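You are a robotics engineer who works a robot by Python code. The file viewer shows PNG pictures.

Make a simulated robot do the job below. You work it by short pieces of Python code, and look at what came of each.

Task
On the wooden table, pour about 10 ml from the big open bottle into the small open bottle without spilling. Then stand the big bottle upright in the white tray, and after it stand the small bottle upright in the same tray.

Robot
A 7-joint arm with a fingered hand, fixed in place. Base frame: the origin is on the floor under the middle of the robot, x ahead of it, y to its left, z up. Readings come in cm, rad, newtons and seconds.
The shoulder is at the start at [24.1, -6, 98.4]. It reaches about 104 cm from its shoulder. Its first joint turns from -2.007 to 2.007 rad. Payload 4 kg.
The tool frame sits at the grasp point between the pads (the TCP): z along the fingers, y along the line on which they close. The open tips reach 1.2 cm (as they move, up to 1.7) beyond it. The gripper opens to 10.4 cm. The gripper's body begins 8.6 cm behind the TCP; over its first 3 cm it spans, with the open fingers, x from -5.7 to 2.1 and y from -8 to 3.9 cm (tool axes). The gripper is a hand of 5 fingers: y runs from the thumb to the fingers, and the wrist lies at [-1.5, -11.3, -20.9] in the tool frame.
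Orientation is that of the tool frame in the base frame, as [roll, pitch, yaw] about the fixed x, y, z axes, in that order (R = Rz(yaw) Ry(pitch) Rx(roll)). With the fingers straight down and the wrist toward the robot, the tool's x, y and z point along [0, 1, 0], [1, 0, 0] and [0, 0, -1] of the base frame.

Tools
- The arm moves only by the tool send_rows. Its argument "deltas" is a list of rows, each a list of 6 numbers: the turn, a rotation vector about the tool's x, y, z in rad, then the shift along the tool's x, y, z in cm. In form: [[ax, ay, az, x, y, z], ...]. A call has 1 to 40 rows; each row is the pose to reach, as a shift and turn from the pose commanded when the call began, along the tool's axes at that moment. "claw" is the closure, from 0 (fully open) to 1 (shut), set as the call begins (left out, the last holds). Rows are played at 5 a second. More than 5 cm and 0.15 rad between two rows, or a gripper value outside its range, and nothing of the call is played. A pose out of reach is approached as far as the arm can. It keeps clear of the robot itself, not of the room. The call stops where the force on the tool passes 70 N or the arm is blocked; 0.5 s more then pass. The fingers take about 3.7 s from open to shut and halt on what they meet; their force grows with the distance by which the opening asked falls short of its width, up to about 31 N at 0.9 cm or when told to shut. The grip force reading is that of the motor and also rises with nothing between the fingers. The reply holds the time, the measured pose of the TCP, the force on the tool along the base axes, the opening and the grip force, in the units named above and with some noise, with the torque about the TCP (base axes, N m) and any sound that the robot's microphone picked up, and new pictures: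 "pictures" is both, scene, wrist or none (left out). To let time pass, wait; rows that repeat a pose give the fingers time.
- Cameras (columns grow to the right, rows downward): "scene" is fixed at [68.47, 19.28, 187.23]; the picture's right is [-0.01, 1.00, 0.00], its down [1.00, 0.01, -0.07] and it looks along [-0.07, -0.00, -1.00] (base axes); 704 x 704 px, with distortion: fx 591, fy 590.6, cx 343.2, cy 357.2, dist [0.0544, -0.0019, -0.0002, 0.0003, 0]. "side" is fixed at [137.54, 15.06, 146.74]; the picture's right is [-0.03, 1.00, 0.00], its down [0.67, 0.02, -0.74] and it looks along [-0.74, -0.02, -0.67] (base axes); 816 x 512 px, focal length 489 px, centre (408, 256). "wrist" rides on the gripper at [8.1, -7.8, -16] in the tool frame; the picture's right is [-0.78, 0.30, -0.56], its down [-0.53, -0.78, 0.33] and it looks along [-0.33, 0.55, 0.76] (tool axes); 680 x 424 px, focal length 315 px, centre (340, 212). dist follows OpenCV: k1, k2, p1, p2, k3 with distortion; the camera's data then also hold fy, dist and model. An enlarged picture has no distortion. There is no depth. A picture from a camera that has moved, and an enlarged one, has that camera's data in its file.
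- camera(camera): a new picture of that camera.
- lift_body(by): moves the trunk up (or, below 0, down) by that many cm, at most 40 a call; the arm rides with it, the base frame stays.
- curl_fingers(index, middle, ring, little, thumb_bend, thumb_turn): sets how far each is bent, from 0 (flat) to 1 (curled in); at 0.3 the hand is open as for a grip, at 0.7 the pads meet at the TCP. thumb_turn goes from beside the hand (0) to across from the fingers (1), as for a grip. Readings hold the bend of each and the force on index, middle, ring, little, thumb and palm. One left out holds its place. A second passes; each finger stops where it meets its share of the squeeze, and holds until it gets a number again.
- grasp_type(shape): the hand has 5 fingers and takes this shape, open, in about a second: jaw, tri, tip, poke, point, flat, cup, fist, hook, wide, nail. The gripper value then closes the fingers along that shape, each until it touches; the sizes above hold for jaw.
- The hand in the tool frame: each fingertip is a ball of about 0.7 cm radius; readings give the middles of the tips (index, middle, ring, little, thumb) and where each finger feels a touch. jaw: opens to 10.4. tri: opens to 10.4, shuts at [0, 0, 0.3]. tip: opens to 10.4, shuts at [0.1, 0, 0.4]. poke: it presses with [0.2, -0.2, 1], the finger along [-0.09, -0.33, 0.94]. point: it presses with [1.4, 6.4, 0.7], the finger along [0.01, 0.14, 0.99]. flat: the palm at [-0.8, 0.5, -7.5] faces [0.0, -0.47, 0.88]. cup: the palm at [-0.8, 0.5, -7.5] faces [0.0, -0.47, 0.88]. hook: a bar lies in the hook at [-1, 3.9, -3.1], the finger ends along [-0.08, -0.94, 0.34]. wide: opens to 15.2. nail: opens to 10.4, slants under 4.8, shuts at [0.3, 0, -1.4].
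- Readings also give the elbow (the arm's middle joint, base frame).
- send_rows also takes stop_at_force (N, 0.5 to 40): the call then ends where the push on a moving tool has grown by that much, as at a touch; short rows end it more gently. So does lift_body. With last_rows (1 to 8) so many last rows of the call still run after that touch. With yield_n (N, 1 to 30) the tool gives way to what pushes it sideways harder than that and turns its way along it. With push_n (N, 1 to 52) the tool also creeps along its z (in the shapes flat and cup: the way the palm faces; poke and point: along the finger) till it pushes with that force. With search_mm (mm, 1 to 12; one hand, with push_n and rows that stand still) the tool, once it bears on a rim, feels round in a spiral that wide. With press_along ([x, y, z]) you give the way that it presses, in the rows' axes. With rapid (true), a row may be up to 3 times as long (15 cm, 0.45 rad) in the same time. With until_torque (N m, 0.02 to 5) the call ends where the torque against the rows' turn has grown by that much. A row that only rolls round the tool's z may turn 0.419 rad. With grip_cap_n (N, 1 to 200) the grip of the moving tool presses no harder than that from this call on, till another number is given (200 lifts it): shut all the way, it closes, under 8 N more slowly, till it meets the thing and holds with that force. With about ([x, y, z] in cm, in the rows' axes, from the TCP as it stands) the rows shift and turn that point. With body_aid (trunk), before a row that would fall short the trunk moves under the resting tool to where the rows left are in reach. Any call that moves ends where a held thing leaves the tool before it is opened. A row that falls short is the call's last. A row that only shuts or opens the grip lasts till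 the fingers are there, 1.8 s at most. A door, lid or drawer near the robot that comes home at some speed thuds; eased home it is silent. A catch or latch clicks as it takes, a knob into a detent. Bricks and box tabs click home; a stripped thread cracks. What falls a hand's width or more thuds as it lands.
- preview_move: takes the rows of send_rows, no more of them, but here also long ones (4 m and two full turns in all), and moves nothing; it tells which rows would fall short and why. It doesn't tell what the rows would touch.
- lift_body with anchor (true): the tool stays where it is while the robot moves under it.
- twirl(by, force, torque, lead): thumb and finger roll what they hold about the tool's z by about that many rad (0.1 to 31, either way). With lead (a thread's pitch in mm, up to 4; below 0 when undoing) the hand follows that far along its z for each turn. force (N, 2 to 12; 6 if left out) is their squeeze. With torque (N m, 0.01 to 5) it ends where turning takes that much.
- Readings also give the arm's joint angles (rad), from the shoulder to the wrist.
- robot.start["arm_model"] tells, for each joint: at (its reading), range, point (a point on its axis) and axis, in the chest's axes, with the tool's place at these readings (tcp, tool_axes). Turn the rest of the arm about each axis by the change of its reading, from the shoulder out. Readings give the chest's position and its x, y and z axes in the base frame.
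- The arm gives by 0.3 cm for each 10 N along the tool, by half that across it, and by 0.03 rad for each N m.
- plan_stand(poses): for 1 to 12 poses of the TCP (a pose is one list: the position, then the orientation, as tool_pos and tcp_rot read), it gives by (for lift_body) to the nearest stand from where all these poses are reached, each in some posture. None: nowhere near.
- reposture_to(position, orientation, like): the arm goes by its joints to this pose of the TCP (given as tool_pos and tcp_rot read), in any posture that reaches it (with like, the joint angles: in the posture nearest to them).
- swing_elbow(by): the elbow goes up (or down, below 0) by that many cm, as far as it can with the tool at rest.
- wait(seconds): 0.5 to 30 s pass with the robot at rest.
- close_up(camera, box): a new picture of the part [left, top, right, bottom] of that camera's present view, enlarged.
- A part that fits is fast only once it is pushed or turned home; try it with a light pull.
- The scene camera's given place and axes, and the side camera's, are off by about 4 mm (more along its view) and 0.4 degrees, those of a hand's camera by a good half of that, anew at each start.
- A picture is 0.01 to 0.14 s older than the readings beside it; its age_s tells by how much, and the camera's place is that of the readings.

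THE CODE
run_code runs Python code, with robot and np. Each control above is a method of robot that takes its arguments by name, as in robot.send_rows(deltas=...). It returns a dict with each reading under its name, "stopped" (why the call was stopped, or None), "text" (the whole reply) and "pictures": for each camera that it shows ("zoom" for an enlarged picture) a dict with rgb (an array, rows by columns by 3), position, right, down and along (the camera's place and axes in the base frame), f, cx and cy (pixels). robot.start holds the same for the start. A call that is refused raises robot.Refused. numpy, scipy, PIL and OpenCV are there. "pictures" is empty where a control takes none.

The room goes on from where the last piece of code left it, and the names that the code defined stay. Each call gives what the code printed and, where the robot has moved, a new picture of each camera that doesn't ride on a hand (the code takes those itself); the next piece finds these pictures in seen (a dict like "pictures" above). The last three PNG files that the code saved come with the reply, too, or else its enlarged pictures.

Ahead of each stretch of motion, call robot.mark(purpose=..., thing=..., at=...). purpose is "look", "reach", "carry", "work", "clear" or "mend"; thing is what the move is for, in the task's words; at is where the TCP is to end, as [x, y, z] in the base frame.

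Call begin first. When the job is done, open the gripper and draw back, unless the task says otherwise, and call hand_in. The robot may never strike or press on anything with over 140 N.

Request:
begin()

```text
The code runs in /workdir/runs/start0.
clock: 0.0
tool_pos: [71.86, -16.34, 103.08]
tcp_rot: [-3.141, 0.001, 1.573]
force: [0.3, 0.9, -0.5]
ft_torque: [-0.02, 0.01, 0.02]
grip_width: 10.39
grasp_force: 0.0
shape: jaw
bend: [0.3, 0.3, 0.3, 0.3, 0.3, 0.97]
finger forces: [0.0, 0.0, 0.0, 0.0, 0.1, 0.1]
fingertips: [[0.57, 5.79, 0.25], [-1.17, 5.91, 0.38], [-2.8, 5.89, 0.04], [-4.24, 5.66, -1.93], [0.04, -5.91, 0.21]]
joint angles: [1.78, 0.234, 1.623, 2.124, -0.243, 0.4, -0.04]
elbow: [25.94, -16.09, 139.9]
trunk travel left (down, up): [-51.9, 39.1]
chest position: [24.25, -0.02, 98.34]
chest axes: [[1.0, 0.0004, -0.0008], [-0.0004, 1.0, 0.0005], [0.0008, -0.0005, 1.0]]
at 0 s; pictures: scene, side
```

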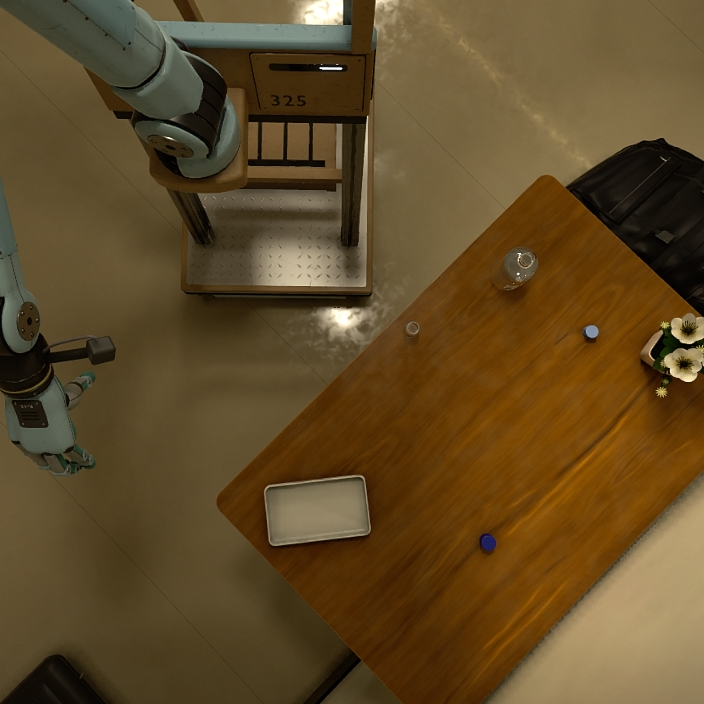

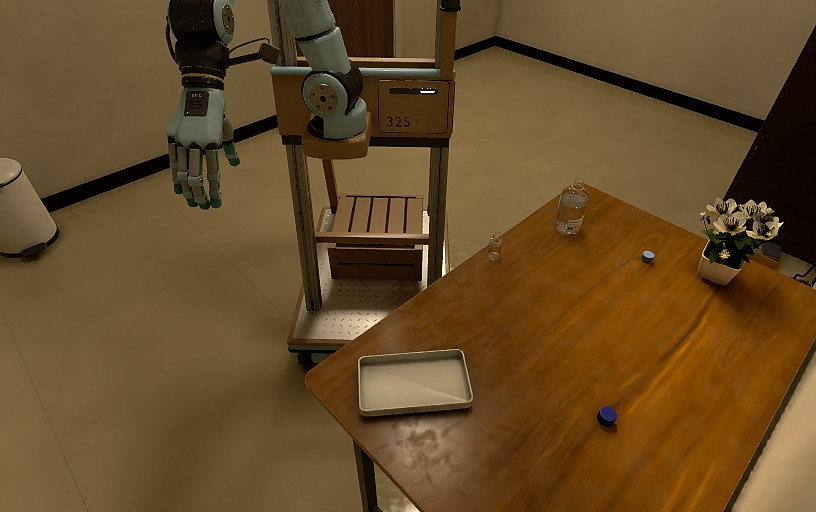

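```python
from PIL import Image
import cv2
print(robot.start.keys())
print(robot.start['arm_model'])
for k,v in robot.start['pictures'].items():
    print(k,{a:b for a,b in v.items() if a!='rgb'})
Z={}
def zoom(cam,box,name):
    r=robot.close_up(camera=cam,box=box)
    p=r['pictures']['zoom']
    Z[name]=p
    Image.fromarray(p['rgb']).save(name+'.png')
    print(name,p['rgb'].shape,{a:b for a,b in p.items() if a!='rgb'})
    return p
zoom('side',[530,165,620,245],'side_big')
zoom('side',[460,215,530,275],'side_small')
zoom('scene',[480,230,560,310],'scene_big')
```

```text
dict_keys(['stopped', 'text', 'clock', 'tool_pos', 'tcp_rot', 'force', 'ft_torque', 'grip_width', 'grasp_force', 'shape', 'bend', 'finger forces', 'fingertips', 'joint angles', 'elbow', 'trunk travel left (down, up)', 'chest position', 'chest axes', 'pictures', 'arm_model'])
{'at': [1.77936, 0.23335, 1.62246, 2.12494, -0.24278, 0.39951, -0.03962], 'range': [[-1.95477, 1.95477], [-0.31416, 2.70526], [-2.56563, 2.56563], [0.03491, 2.56563], [-2.86234, 2.86234], [-2.00713, 2.00713], [-3.00197, 3.00197]], 'point': [[-0.07, -5.96, -9.94], [-0.08, -5.95, 0.06], [-0.7, -8.83, 12.44], [1.81, -16.16, 41.36], [14.13, -17.44, 38.68], [36.26, -17.83, 25.87], [40.47, -17.83, 20.28]], 'axis': [[0.0008, -0.0005, -1.0], [0.9783, -0.2071, 0.0009], [-0.0487, -0.2258, 0.9729], [0.1505, 0.9613, 0.2307], [0.8653, -0.0152, -0.501], [0.0311, 0.9992, 0.0233], [0.6025, -0.0001, -0.7981]], 'slides': [False, False, False, False, False, False, False], 'tcp': [47.62, -16.34, 4.95], 'tool_axes': [[-0.0005, 1.0, -0.0005], [1.0, 0.0005, 0.0009], [0.0009, -0.0005, -1.0]]}
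scene {'position': array([ 68.47,  19.28, 187.23]), 'right': array([-0.0135,  0.9999,  0.    ]), 'down': array([ 0.9977,  0.0135, -0.0672]), 'along': array([-6.710e-02, -9.000e-04, -9.977e-01]), 'f': 591.0, 'cx': 343.2, 'cy': 357.2, 'fy': 590.6, 'dist': array([ 0.0544, -0.0019, -0.0002,  0.0003,  0.    ]), 'model': 'radial', 'age_s': 0.07}
wrist {'position': array([ 64.11,  -8.43, 119.24]), 'right': array([ 0.2959, -0.7762,  0.5568]), 'down': array([-0.7774, -0.5344, -0.3318]), 'along': array([ 0.5551, -0.3347, -0.7615]), 'f': 315.4, 'cx': 340.0, 'cy': 212.0, 'age_s': 0.039}
side {'position': array([137.54,  15.06, 146.74]), 'right': array([-0.0283,  0.9996,  0.    ]), 'down': array([ 0.672 ,  0.019 , -0.7403]), 'along': array([-0.74  , -0.0209, -0.6723]), 'f': 488.8, 'cx': 408.0, 'cy': 256.0, 'age_s': 0.094}
side_big (512, 816, 3) {'position': array([137.54,  15.06, 146.74]), 'right': array([-0.0283,  0.9996,  0.    ]), 'down': array([ 0.672 ,  0.019 , -0.7403]), 'along': array([-0.74  , -0.0209, -0.6723]), 'f': 3128.4, 'cx': -660.8, 'cy': 582.4, 'age_s': 0.094}
side_small (512, 816, 3) {'position': array([137.54,  15.06, 146.74]), 'right': array([-0.0283,  0.9996,  0.    ]), 'down': array([ 0.672 ,  0.019 , -0.7403]), 'along': array([-0.74  , -0.0209, -0.6723]), 'f': 4171.2, 'cx': -334.4, 'cy': 349.9, 'age_s': 0.094}
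scene_big (704, 704, 3) {'position': array([ 68.47,  19.28, 187.23]), 'right': array([-0.0135,  0.9999,  0.    ]), 'down': array([ 0.9977,  0.0135, -0.0672]), 'along': array([-6.710e-02, -9.000e-04, -9.977e-01]), 'f': 5219.4, 'cx': -1198.7, 'cy': 1117.7, 'age_s': 0.07}
at 0 s; pictures: side_big.png, side_small.png, scene_big.png
```

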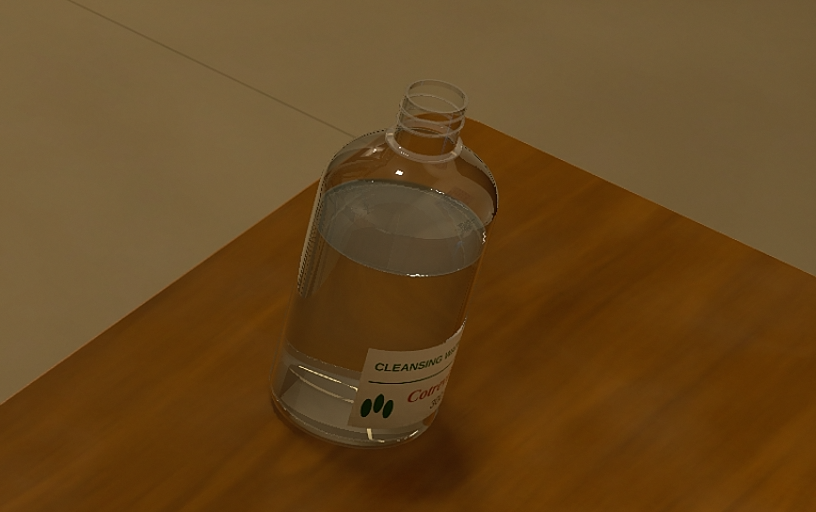

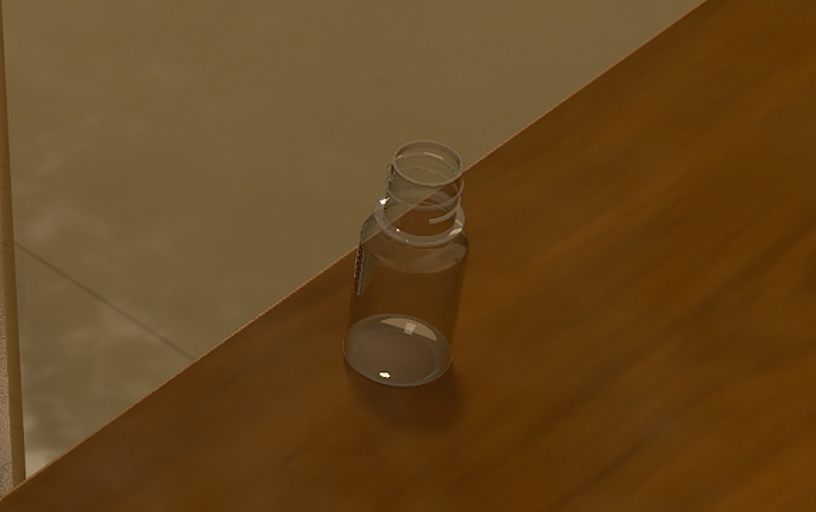

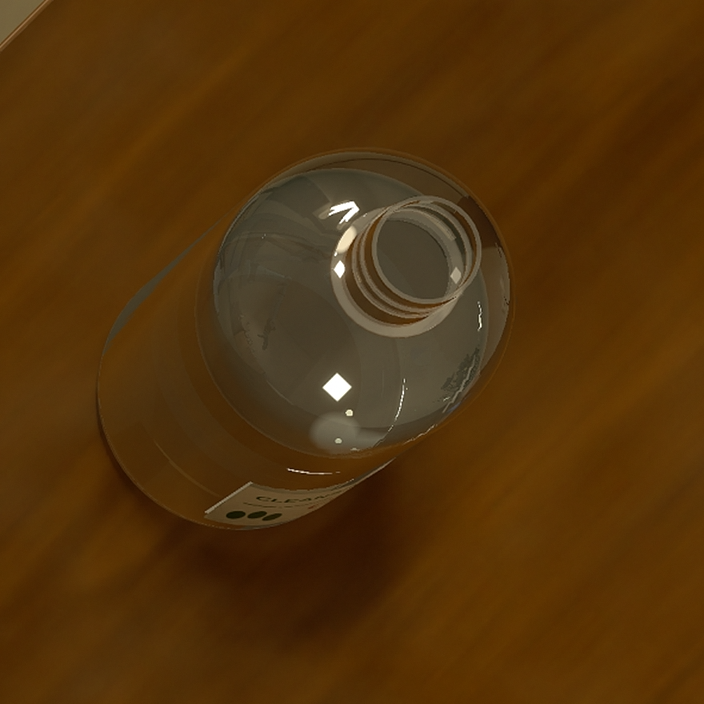

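```python
zoom('scene',[383,300,443,360],'scene_small')
zoom('scene',[250,445,385,580],'scene_tray')
zoom('side',[340,335,490,430],'side_tray')
```

```text
scene_small (704, 704, 3) {'position': array([ 68.47,  19.28, 187.23]), 'right': array([-0.0135,  0.9999,  0.    ]), 'down': array([ 0.9977,  0.0135, -0.0672]), 'along': array([-6.710e-02, -9.000e-04, -9.977e-01]), 'f': 6928.8, 'cx': -465.0, 'cy': 670.7, 'age_s': 0.07}
scene_tray (704, 704, 3) {'position': array([ 68.47,  19.28, 187.23]), 'right': array([-0.0135,  0.9999,  0.    ]), 'down': array([ 0.9977,  0.0135, -0.0672]), 'along': array([-6.710e-02, -9.000e-04, -9.977e-01]), 'f': 3087.8, 'cx': 485.7, 'cy': -455.3, 'age_s': 0.07}
side_tray (512, 816, 3) {'position': array([137.54,  15.06, 146.74]), 'right': array([-0.0283,  0.9996,  0.    ]), 'down': array([ 0.672 ,  0.019 , -0.7403]), 'along': array([-0.74  , -0.0209, -0.6723]), 'f': 2634.4, 'cx': 370.3, 'cy': -425.8, 'age_s': 0.094}
at 0 s; pictures: scene_small.png, scene_tray.png, side_tray.png
```

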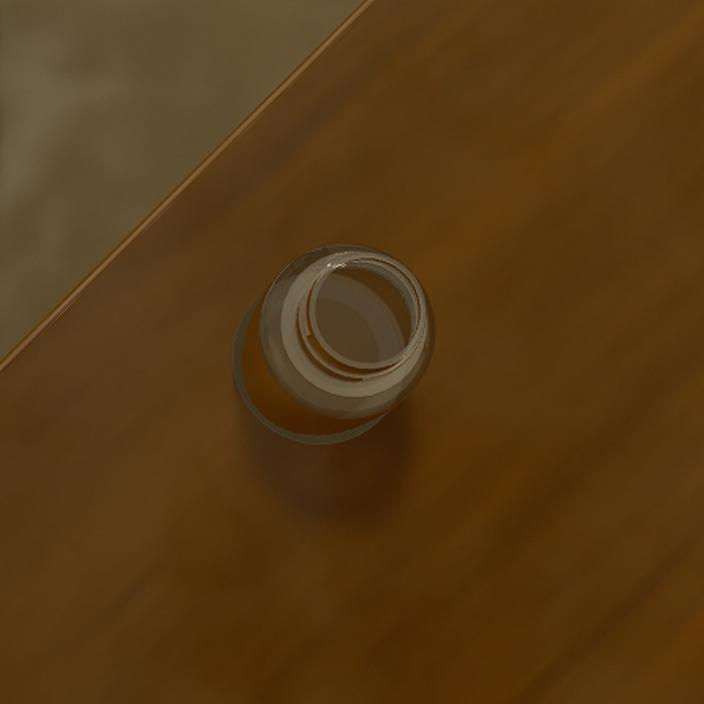

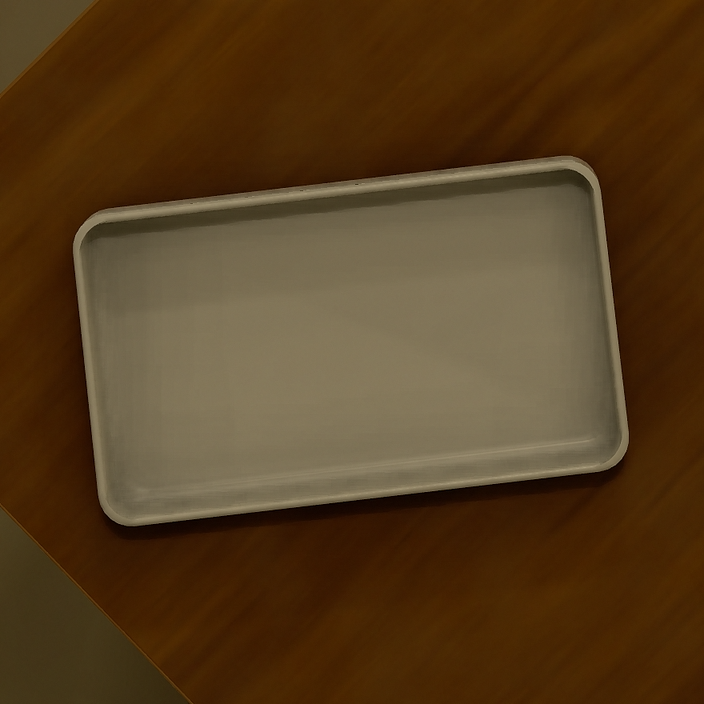

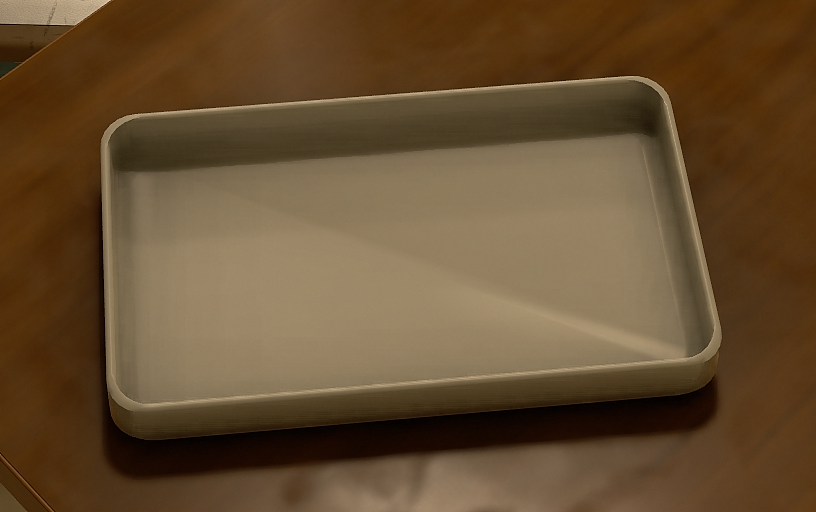

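```python
from scipy.spatial.transform import Rotation as Rot
np.set_printoptions(precision=3,suppress=True,linewidth=150)
def ray(p,u,v):
    x=(u-p['cx'])/p['f']; y=(v-p['cy'])/p.get('fy',p['f'])
    if 'dist' in p:
        K=np.array([[p['f'],0,p['cx']],[0,p['fy'],p['cy']],[0,0,1]])
        x,y=cv2.undistortPoints(np.array([[[u,v]]],float),K,np.array(p['dist']))[0,0]
    d=np.array(p['along'])+x*np.array(p['right'])+y*np.array(p['down'])
    return np.array(p['position']),d/np.linalg.norm(d)
def tri(*rays):
    A=np.zeros((3,3));b=np.zeros(3)
    for o,d in rays:
        M=np.eye(3)-np.outer(d,d);A+=M;b+=M@o
    X=np.linalg.solve(A,b)
    return X,[round(float(np.linalg.norm(np.cross(X-o,d))),3) for o,d in rays]
def atz(p,u,v,z):
    o,d=ray(p,u,v);return o+d*(z-o[2])/d[2]
def proj(p,X):
    X=np.atleast_2d(X)-np.array(p['position'])
    z=X@np.array(p['along']);x=X@np.array(p['right'])/z;y=X@np.array(p['down'])/z
    if 'dist' in p:
        k1,k2,p1,p2,k3=p['dist'];r2=x*x+y*y;f=1+k1*r2+k2*r2*r2
        x,y=x*f+2*p1*x*y+p2*(r2+2*x*x),y*f+p1*(r2+2*y*y)+2*p2*x*y
    return np.stack([p['cx']+p['f']*x,p['cy']+p.get('fy',p['f'])*y],1)
print('big mouth',tri(ray(Z['side_big'],437,97),ray(Z['scene_big'],427,250)))
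print('small mouth',tri(ray(Z['side_small'],427,164),ray(Z['scene_small'],366,314)))
print('small bottom',tri(ray(Z['side_small'],398,351),ray(Z['scene_small'],318,360)))
print('big bottom',tri(ray(Z['side_big'],355,398),ray(Z['scene_big'],240,385)))
for a,b in [((108,124),(82,219)),((657,83),(591,164)),((715,357),(622,461)),((114,402),(108,518))]:
    print('tray',tri(ray(Z['side_tray'],*a),ray(Z['scene_tray'],*b)))
S=robot.start['pictures']
print('capblue',tri(ray(S['side'],607,413),ray(S['scene'],488,542)))
print('caplight',tri(ray(S['side'],648.5,254),ray(S['scene'],591.5,331.5)))
print('corner',tri(ray(S['side'],306,378),ray(S['scene'],216,499)))
Image.fromarray(S['wrist']['rgb']).save('w.png')
```

```text
big mouth (array([44.062, 50.915, 85.747]), [0.077, 0.077])
small mouth (array([55.393, 32.128, 78.986]), [0.035, 0.035])
small bottom (array([55.402, 32.122, 72.575]), [0.01, 0.01])
big bottom (array([43.9  , 51.018, 72.113]), [0.04, 0.04])
tray (array([85.444,  4.929, 74.58 ]), [0.033, 0.033])
tray (array([83.235, 23.224, 74.546]), [0.057, 0.057])
tray (array([93.69 , 24.436, 74.814]), [0.063, 0.063])
tray (array([95.881,  6.182, 75.082]), [0.005, 0.005])
capblue (array([94.939, 46.411, 74.351]), [0.15, 0.15])
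caplight (array([55.281, 66.355, 73.995]), [0.102, 0.102])
corner (array([88.223, -4.636, 72.125]), [0.126, 0.126])
at 0 s; pictures: w.png
```

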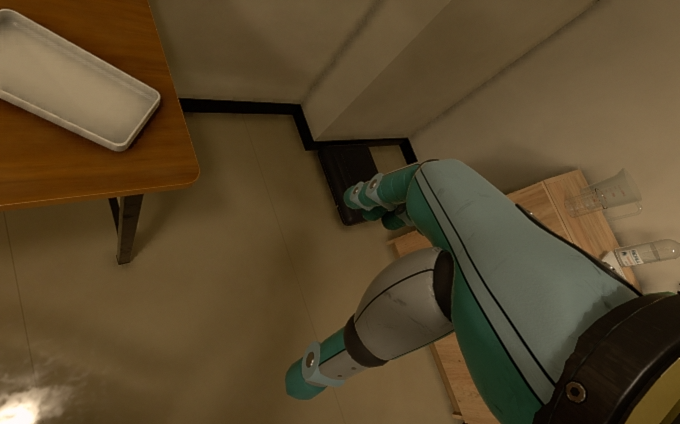

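```python
zoom('side',[130,20,300,220],'side_hand')
zoom('scene',[0,320,165,485],'scene_hand')
zoom('side',[545,172,600,240],'side_big2')
```

```text
side_hand (512, 816, 3) {'position': array([137.54,  15.06, 146.74]), 'right': array([-0.028,  1.   ,  0.   ]), 'down': array([ 0.672,  0.019, -0.74 ]), 'along': array([-0.74 , -0.021, -0.672]), 'f': 1251.4, 'cx': 902.1, 'cy': 604.2, 'age_s': 0.094}
scene_hand (704, 704, 3) {'position': array([ 68.47,  19.28, 187.23]), 'right': array([-0.013,  1.   ,  0.   ]), 'down': array([ 0.998,  0.013, -0.067]), 'along': array([-0.067, -0.001, -0.998]), 'f': 2536.3, 'cx': 1455.7, 'cy': 158.9, 'age_s': 0.07}
side_big2 (512, 816, 3) {'position': array([137.54,  15.06, 146.74]), 'right': array([-0.028,  1.   ,  0.   ]), 'down': array([ 0.672,  0.019, -0.74 ]), 'along': array([-0.74 , -0.021, -0.672]), 'f': 3680.4, 'cx': -830.6, 'cy': 632.5, 'age_s': 0.094}
at 0 s; pictures: side_hand.png, scene_hand.png, side_big2.png
```

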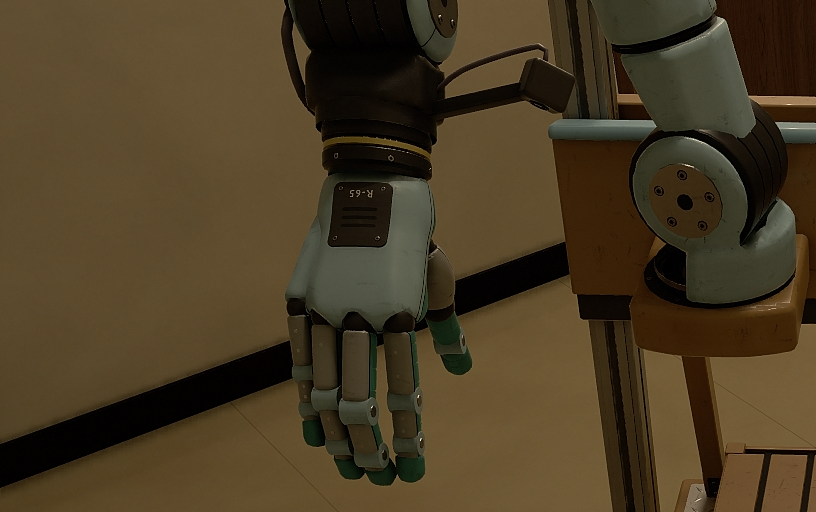

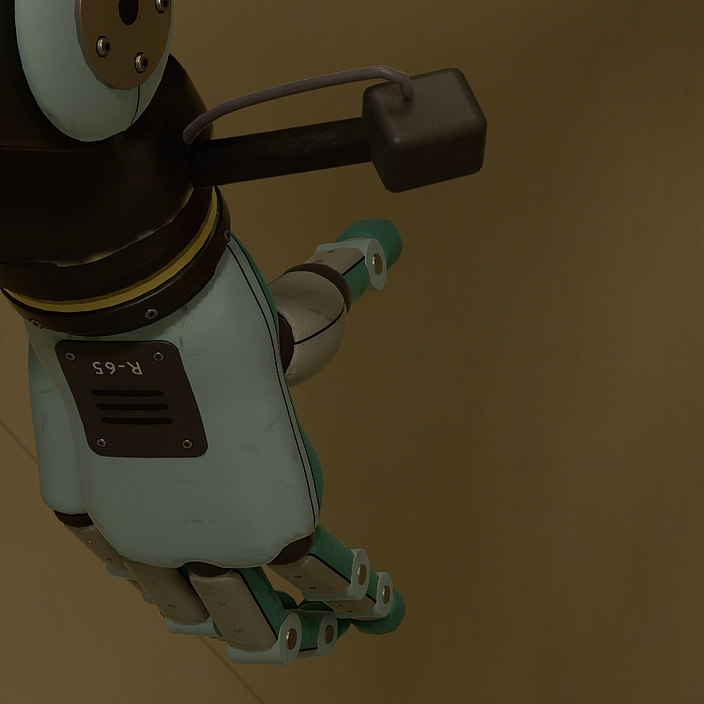

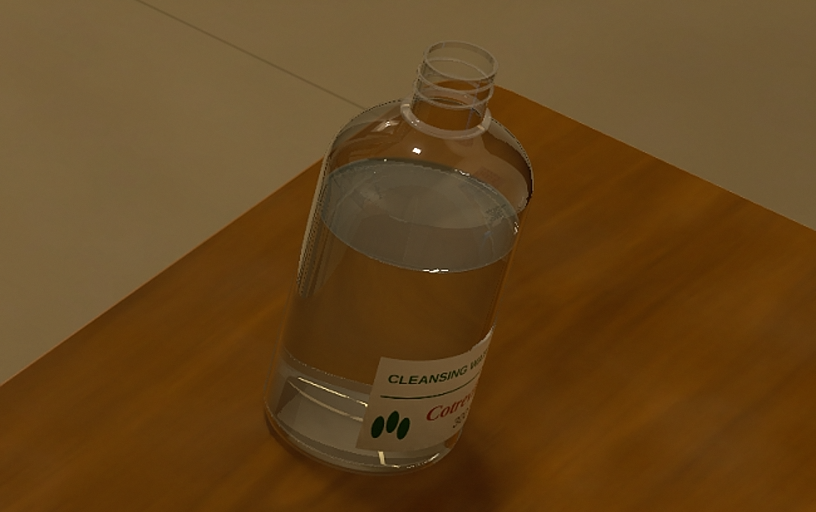

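```python
def bright(rgb,g=0.6):
    a=(rgb/255.0)**g
    return np.clip(a*255,0,255).astype(np.uint8)
def ring(c,r,ax=(0,0,1),n=90):
    ax=np.array(ax,float);ax/=np.linalg.norm(ax)
    a=np.cross(ax,[1,0,0] if abs(ax[0])<0.9 else [0,1,0]);a/=np.linalg.norm(a);b=np.cross(ax,a)
    t=np.linspace(0,2*np.pi,n,endpoint=False)
    return np.array(c)+r*(np.outer(np.cos(t),a)+np.outer(np.sin(t),b))
def overlay(p,ptsets,name,box=None,s=2,g=0.6):
    im=bright(p['rgb'],g)
    if box is None: box=[0,0,im.shape[1],im.shape[0]]
    im=im[box[1]:box[3],box[0]:box[2]]
    im=cv2.resize(im,None,fx=s,fy=s,interpolation=cv2.INTER_CUBIC)
    cols=[(255,0,0),(0,255,0),(0,128,255),(255,0,255),(0,255,255),(255,255,0)]
    for i,P in enumerate(ptsets):
        for u,v in proj(p,P):
            cv2.circle(im,(int(round((u-box[0])*s)),int(round((v-box[1])*s))),1,cols[i%6],-1)
    Image.fromarray(im).save(name+'.png')
B=np.array([44.06,50.92]);Sm=np.array([55.395,32.125])
big=[ring([*B,z],r,n=40) for z,r in [(85.75,1.07),(83.7,1.3),(81.6,3.17),(80.4,3.05),(72.6,3.1)]]
overlay(Z['side_big2'],big,'o1',[230,20,570,500],2.2)
overlay(Z['scene_big'],big,'o2',[70,120,550,560],2)
small=[ring([*Sm,z],r,n=40) for z,r in [(79.0,0.91),(77.2,1.13),(76.4,1.41),(72.55,1.41)]]
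overlay(Z['side_small'],small,'o3',[310,120,510,410],3.5)
```

```text
at 0 s; pictures: o1.png, o2.png, o3.png
```

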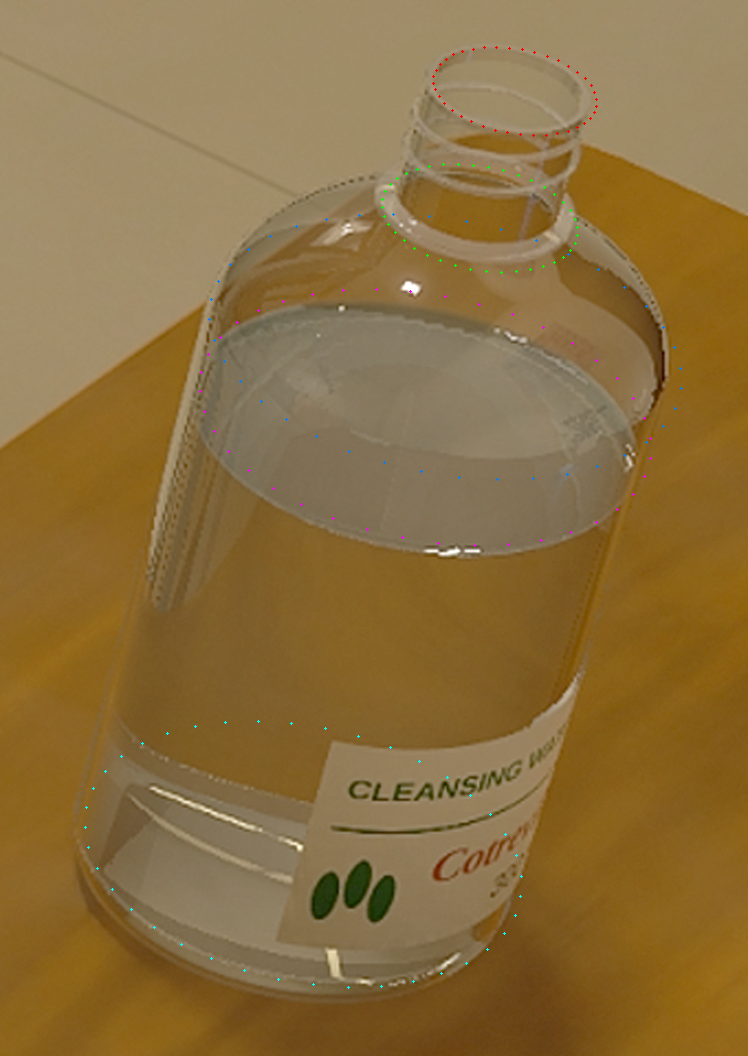

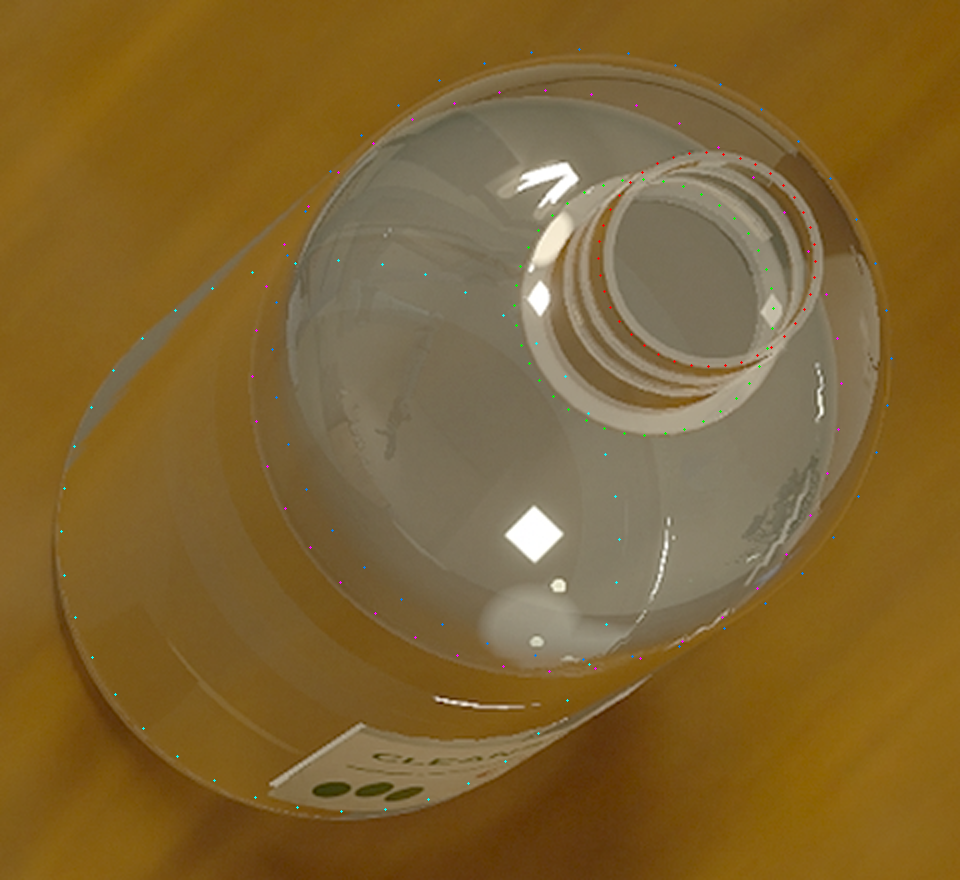

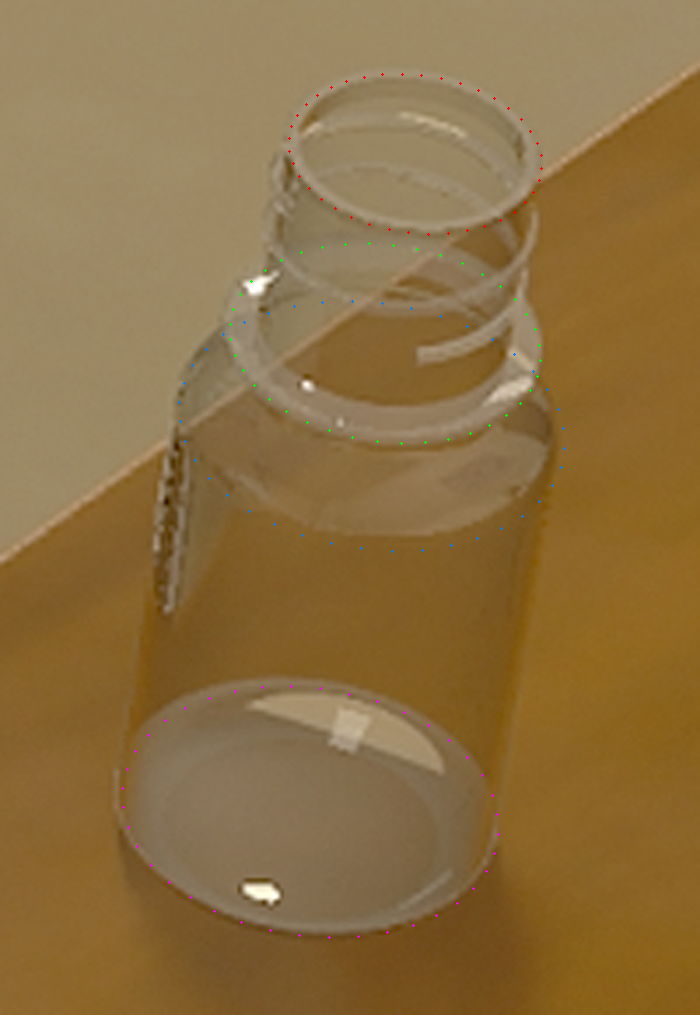

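```python
from scipy.optimize import least_squares, brentq
ZT=72.35
def rin(h):
    h=np.asarray(h)
    s=np.clip((h-9.4)/(11.4-9.4),0,1)
    r=0.98+(3.03-0.98)*np.sqrt(1-s**2)**1.3
    return np.where(h<0.2,0,r)
g=np.arange(-3.1,3.1,0.05);hh=np.arange(0.025,13.4,0.05)
GX,GH=np.meshgrid(g,hh);W=2*np.sqrt(np.clip(rin(GH)**2-GX**2,0,None))*0.05*0.05
V0=W[GH<7.9].sum();print('V0',V0,'cap',W.sum())
def keep(th):
    zz=GH*np.cos(th)-GX*np.sin(th); zl=13.4*np.cos(th)-0.98*np.sin(th)
    return W[zz<zl].sum()
for d in range(60,92,2):
    th=np.radians(d)
    print(d,round(keep(th),1),'bottom edge below lip',round(13.4*np.cos(th)+(3.15-1.07)*np.sin(th),2))
am=robot.start['arm_model']
q0=np.array(am['at']);PT=np.array(am['point']);AX=np.array(am['axis']);RG=np.array(am['range'])
AX/=np.linalg.norm(AX,axis=1)[:,None]
T0=np.array(am['tcp']);R0=np.array(am['tool_axes']).T
CH=np.array(robot.start['chest position'])
def fk(q,ch=CH,pts=False):
    R=np.eye(3);t=np.zeros(3);P=[]
    for i in range(7):
        P.append(R@PT[i]+t+ch)
        Ri=Rot.from_rotvec(AX[i]*(q[i]-q0[i])).as_matrix()
        t=R@(PT[i]-Ri@PT[i])+t;R=R@Ri
    if pts: return R@T0+t+ch,R@R0,np.array(P)
    return R@T0+t+ch,R@R0
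print(fk(q0,pts=True))
# robot's frame and table corners
print('col top R',tri(ray(S['side'],452,135),ray(S['scene'],368,115)))
for uv in [(216,499),(548,174),(704,311),(400,703)]:
    print(atz(S['scene'],*uv,ZT))
print('plant',atz(S['scene'],660,350,78))
```

```text
V0 222.10952122005773 cap 312.5091066351481
60 287.5 bottom edge below lip 8.5
62 282.8 bottom edge below lip 8.13
64 277.4 bottom edge below lip 7.74
66 271.0 bottom edge below lip 7.35
68 263.4 bottom edge below lip 6.95
70 254.3 bottom edge below lip 6.54
72 243.1 bottom edge below lip 6.12
74 229.2 bottom edge below lip 5.69
76 213.1 bottom edge below lip 5.26
78 196.2 bottom edge below lip 4.82
80 178.6 bottom edge below lip 4.38
82 160.7 bottom edge below lip 3.92
84 142.7 bottom edge below lip 3.47
86 124.8 bottom edge below lip 3.01
88 107.2 bottom edge below lip 2.55
90 90.3 bottom edge below lip 2.08
(array([ 71.87, -16.36, 103.29]), array([[-0.001,  1.   ,  0.001],
       [ 1.   ,  0.001, -0.001],
       [-0.001,  0.001, -1.   ]]), array([[ 24.18,  -5.98,  88.4 ],
       [ 24.17,  -5.97,  98.4 ],
       [ 23.55,  -8.85, 110.78],
       [ 26.06, -16.18, 139.7 ],
       [ 38.38, -17.46, 137.02],
       [ 60.51, -17.85, 124.21],
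       [ 64.72, -17.85, 118.62]]))
col top R (array([17.185, 23.337, 81.991]), [0.247, 0.247])
[88.197 -4.718 72.35 ]
[24.078 58.946 72.35 ]
[50.92  88.315 72.35 ]
[124.502  30.493  72.35 ]
plant [59.03  76.996 78.   ]
at 0 s; pictures: none, as the robot has not moved
```

```python
def Rof(r): return Rot.from_euler('xyz',r['tcp_rot']).as_matrix()
Rs=Rof(robot.start);ps=np.array(robot.start['tool_pos'])
for n,a,b in [('itip',(385,612),(411,468)),('iDIP',(385,600),(420,443)),('iPIP',(360,573),(418,398)),('iMCP',(290,545),(398,322)),('ttip',(378,240),(457,361)),('tIP',(376,263),(464,340)),('tMCP',(317,292),(438,305)),('cam',(425,130),(547,86)),('lMCP',(70,510),(298,303))]:
    X,e=tri(ray(Z['scene_hand'],*a),ray(Z['side_hand'],*b))
    print(n,Rs.T@(X-ps),e)
p=zoom('wrist',[260,130,680,424],'wrist_hand')
tips=np.array(robot.start['fingertips'])@Rs.T+ps
overlay(Z['side_hand'],[tips],'o1',[260,250,520,510],4)
overlay(Z['scene_hand'],[tips],'o2',[150,180,450,690],2)
overlay(Z['wrist_hand'],[tips],'o3',None,1.5)
```

```text
itip [0.591 6.344 0.094] [0.074, 0.074]
iDIP [ 1.246  5.779 -1.334] [0.146, 0.146]
iPIP [ 1.417  4.684 -3.732] [0.138, 0.138]
iMCP [ 1.053  3.464 -7.97 ] [0.09, 0.09]
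ttip [-0.238 -5.884  0.278] [0.04, 0.04]
tIP [ 0.789 -5.099 -1.829] [0.197, 0.197]
tMCP [ 0.214 -4.104 -4.873] [0.138, 0.138]
cam [  8.339  -8.326 -16.923] [0.179, 0.179]
lMCP [-5.046  2.412 -8.555] [0.255, 0.255]
wrist_hand (424, 680, 3) {'position': array([ 64.11,  -8.43, 119.24]), 'right': array([ 0.296, -0.776,  0.557]), 'down': array([-0.777, -0.534, -0.332]), 'along': array([ 0.555, -0.335, -0.761]), 'f': 454.9, 'cx': 189.7, 'cy': 118.3, 'age_s': 0.039}
at 0 s; pictures: o1.png, o2.png, o3.png
```

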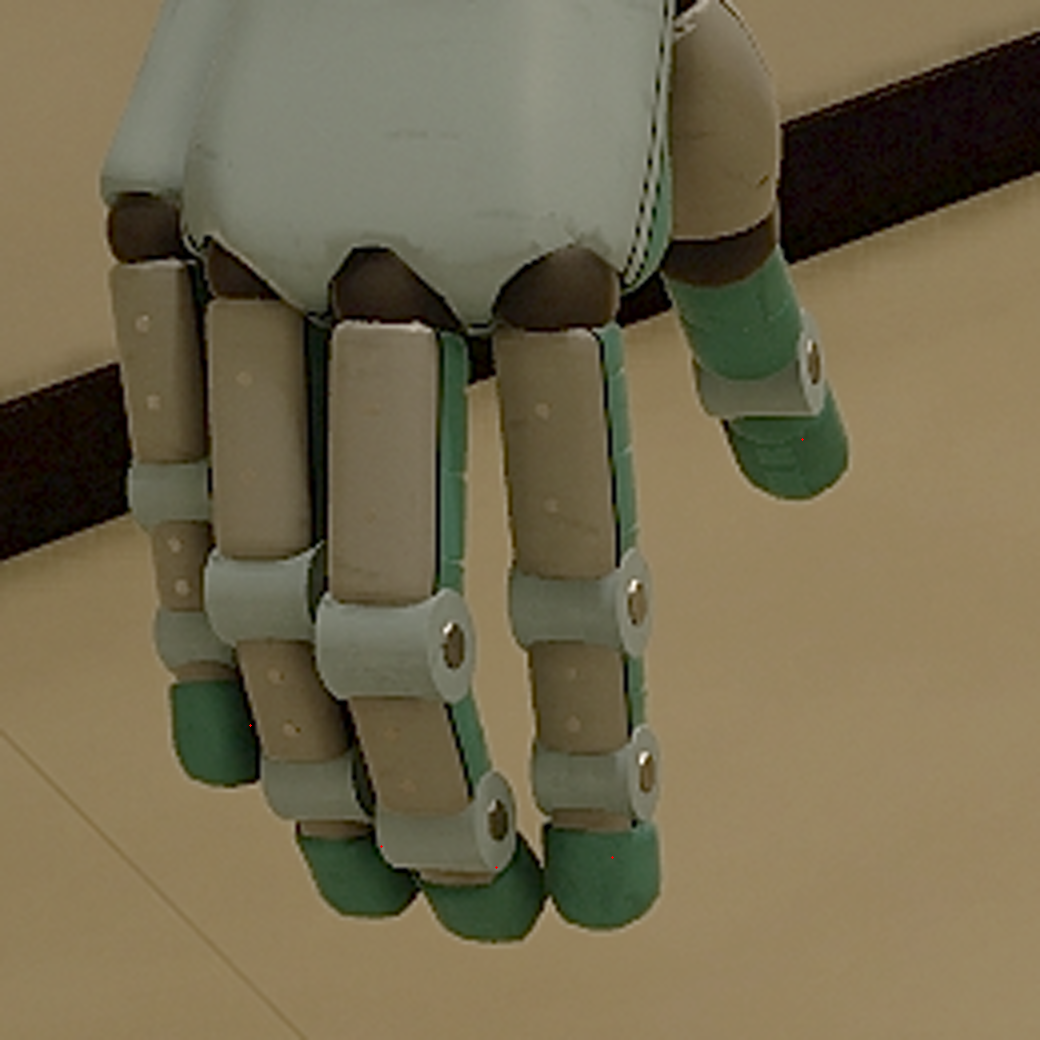

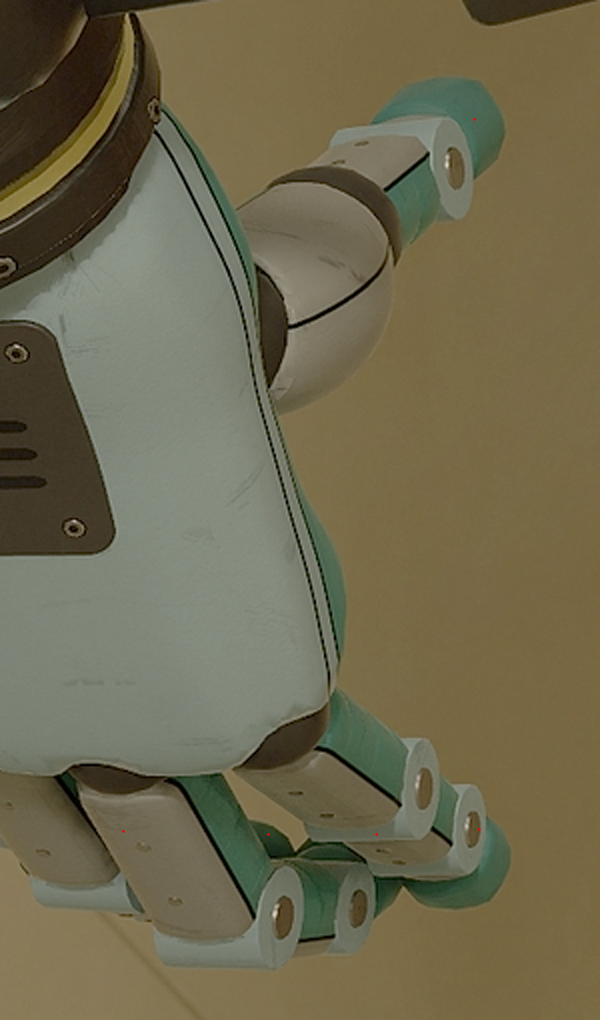

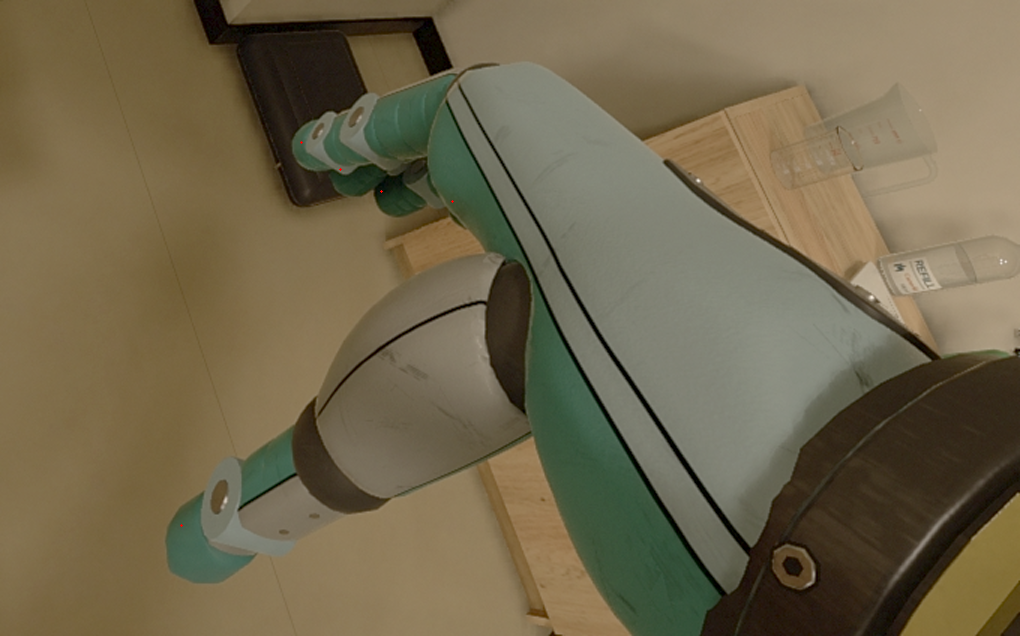

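```python
def hv(a): a=np.radians(a);return np.array([np.cos(a),np.sin(a),0])
UP=np.array([0,0,1.])
def Rside(psi,al):
    f=hv(psi);a=np.radians(al)
    z=f*np.cos(a)-UP*np.sin(a);x=f*np.sin(a)+UP*np.cos(a)
    return np.stack([x,np.cross(z,x),z],1)
def ik(p,R,qi,ch=CH,w=0.02):
    def res(q):
        pp,RR=fk(q,ch)
        return np.r_[(pp-p),30*Rot.from_matrix(RR@R.T).as_rotvec(),w*(q-qi)]
    s=least_squares(res,np.clip(qi,RG[:,0]+1e-3,RG[:,1]-1e-3),bounds=(RG[:,0],RG[:,1]))
    return s.x,np.linalg.norm(s.fun[:6])
from scipy.spatial.transform import Slerp
def interp(p0,Ra,p1,Rb,n):
    sl=Slerp([0,1],Rot.from_matrix([Ra,Rb]))
    return [(p0+(p1-p0)*t,sl(t).as_matrix()) for t in np.linspace(0,1,n+1)[1:]]
def follow(path,q,ch=CH):
    mx=0;mm=9
    for p,R in path:
        q,e=ik(p,R,q,ch);mx=max(mx,e);mm=min(mm,np.min(np.minimum(q-RG[:,0],RG[:,1]-q)))
    return q,round(mx,2),round(mm,2)
AL=20;HG=7.6;DEP=1.2
def grasp_pose(c,z0,psi):
    R=Rside(psi,AL);return np.array([*c,z0+HG])+DEP*R[:,2],R
pg,Rg=grasp_pose(B,ZT,95)
mouth_t=Rg.T@(np.array([*B,85.75])-pg)
def pour_pose(head,phi,th,lip):
    R=Rot.from_rotvec(np.cross(UP,hv(head))*np.radians(th)).as_matrix()
    Rt=R@Rside(head-phi,AL)
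    return lip-R@hv(head)*1.07-Rt@mouth_t,Rt
qg,e,m=follow(interp(ps,Rs,pg,Rg,20),q0);print('grasp',qg,e,m,fk(qg,pts=True)[2][[3,5]])
for head,phi in [(90,35),(90,50),(100,35),(100,50),(110,35),(110,50),(80,40)]:
    path=interp(pg,Rg,*pour_pose(head,phi,0,np.array([*Sm,92])),8)+[pour_pose(head,phi,t,np.array([*Sm,79.3+12*(1-t/78)])) for t in np.linspace(0,78,10)]
    q,e,m=follow(path,qg);P=fk(q,pts=True)[2]
    p,R=path[-1]
    print(head,phi,q,e,m,'elbow',P[3],'wrist',P[5],'cam',p+R@np.array([8.1,-7.8,-16]))
for psi in (50,70,90):
    q2,e,m=follow(interp(*path[-1],*grasp_pose([89,19.5],72.6,psi),15),q);print('tray',psi,q2,e,m)
def rows_from(path,p0,Ra):
    return [[*Rot.from_matrix(Ra.T@R).as_rotvec(),*(Ra.T@(p-p0))] for p,R in path]
r=robot.preview_move(deltas=[[float(x) for x in row] for row in rows_from(interp(ps,Rs,pg,Rg,20),ps,Rs)]);print(r)
```

```text
grasp [-0.441  1.298  0.983  2.292  0.129 -1.535  0.418] 3.93 0.0 [[ 60.212  14.719 107.675]
 [ 34.421  30.955  85.297]]
90 35 [-0.507  1.049  0.877  2.354  1.286 -1.958 -0.242] 0.0 0.0 elbow [ 55.898  15.2   117.328] wrist [35.177 29.562 89.153] cam [42.618 37.659 86.323]
90 50 [-0.779  1.044  0.594  2.289  1.403 -2.007 -0.009] 0.0 0.0 elbow [ 49.845  22.557 116.839] wrist [33.511 30.716 83.731] cam [41.85  38.38  82.933]
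100 35 [-1.955  1.    -0.818  2.438  1.257 -0.613  0.211] 1.96 0.0 elbow [ 12.952  29.577 118.976] wrist [35.929 26.094 89.153] cam [41.851 35.356 86.323]
100 50 [-0.742  1.034  0.566  2.382  1.194 -2.007 -0.027] 0.0 0.0 elbow [ 50.852  21.398 117.164] wrist [34.088 26.937 83.731] cam [40.969 35.933 82.933]
110 35 [-0.015  2.65   1.829  2.506 -0.768 -2.007 -2.504] 3.13 0.0 elbow [45.04  -1.819 61.514] wrist [37.268 22.798 89.139] cam [41.495 32.955 86.323]
110 50 [-1.955  1.182 -0.763  2.46   1.177 -0.886  0.511] 0.89 0.0 elbow [ 11.622  32.465 111.742] wrist [35.312 23.32  83.73 ] cam [40.527 33.37  82.933]
80 40 [-0.63   1.064  0.805  2.239  1.502 -2.007 -0.114] 0.0 0.0 elbow [ 53.493  18.989 116.572] wrist [34.399 33.605 87.395] cam [43.462 40.087 85.217]
tray 50 [ 0.217  1.117  0.759  2.029  0.166 -1.21   0.645] 0.0 0.05
tray 70 [ 0.444  1.207  0.878  1.983 -0.234 -0.839  0.571] 0.0 0.06
tray 90 [ 0.667  1.484  1.171  1.826 -0.482 -0.269  0.336] 0.0 0.08
{'stopped': None, 'text': 'would fall short: row 8, 9, 10, 11, 12, 13, 14, 15, 16, 17, 18, 19, 20 (row 8: joint 4 at its end (1 is at the shoulder); short by 2.8 cm and 0.052 rad; another posture of the arm reaches the last pose; with body_aid the robot looks for a place from which the rows are in reach)\nfingertips at the last pose, as now bent (base frame): [[49.8, 53.0, 80.2], [49.9, 52.6, 78.6], [50.0, 51.6, 77.1], [50.0, 49.3, 76.4], [38.2, 51.7, 79.7]]', 'would fall short': 'row 8, 9, 10, 11, 12, 13, 14, 15, 16, 17, 18, 19, 20 (row 8: joint 4 at its end (1 is at the shoulder); short by 2.8 cm and 0.052 rad; another posture of the arm reaches the last pose; with body_aid the robot looks for a place from which the rows are in reach)', 'fingertips at the last pose, as now bent (base frame)': [[49.8, 53.0, 80.2], [49.9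, 52.6, 78.6], [50.0, 51.6, 77.1], [50.0, 49.3, 76.4], [38.2, 51.7, 79.7]], 'pictures': {}}
at 0 s; pictures: scene, side
```

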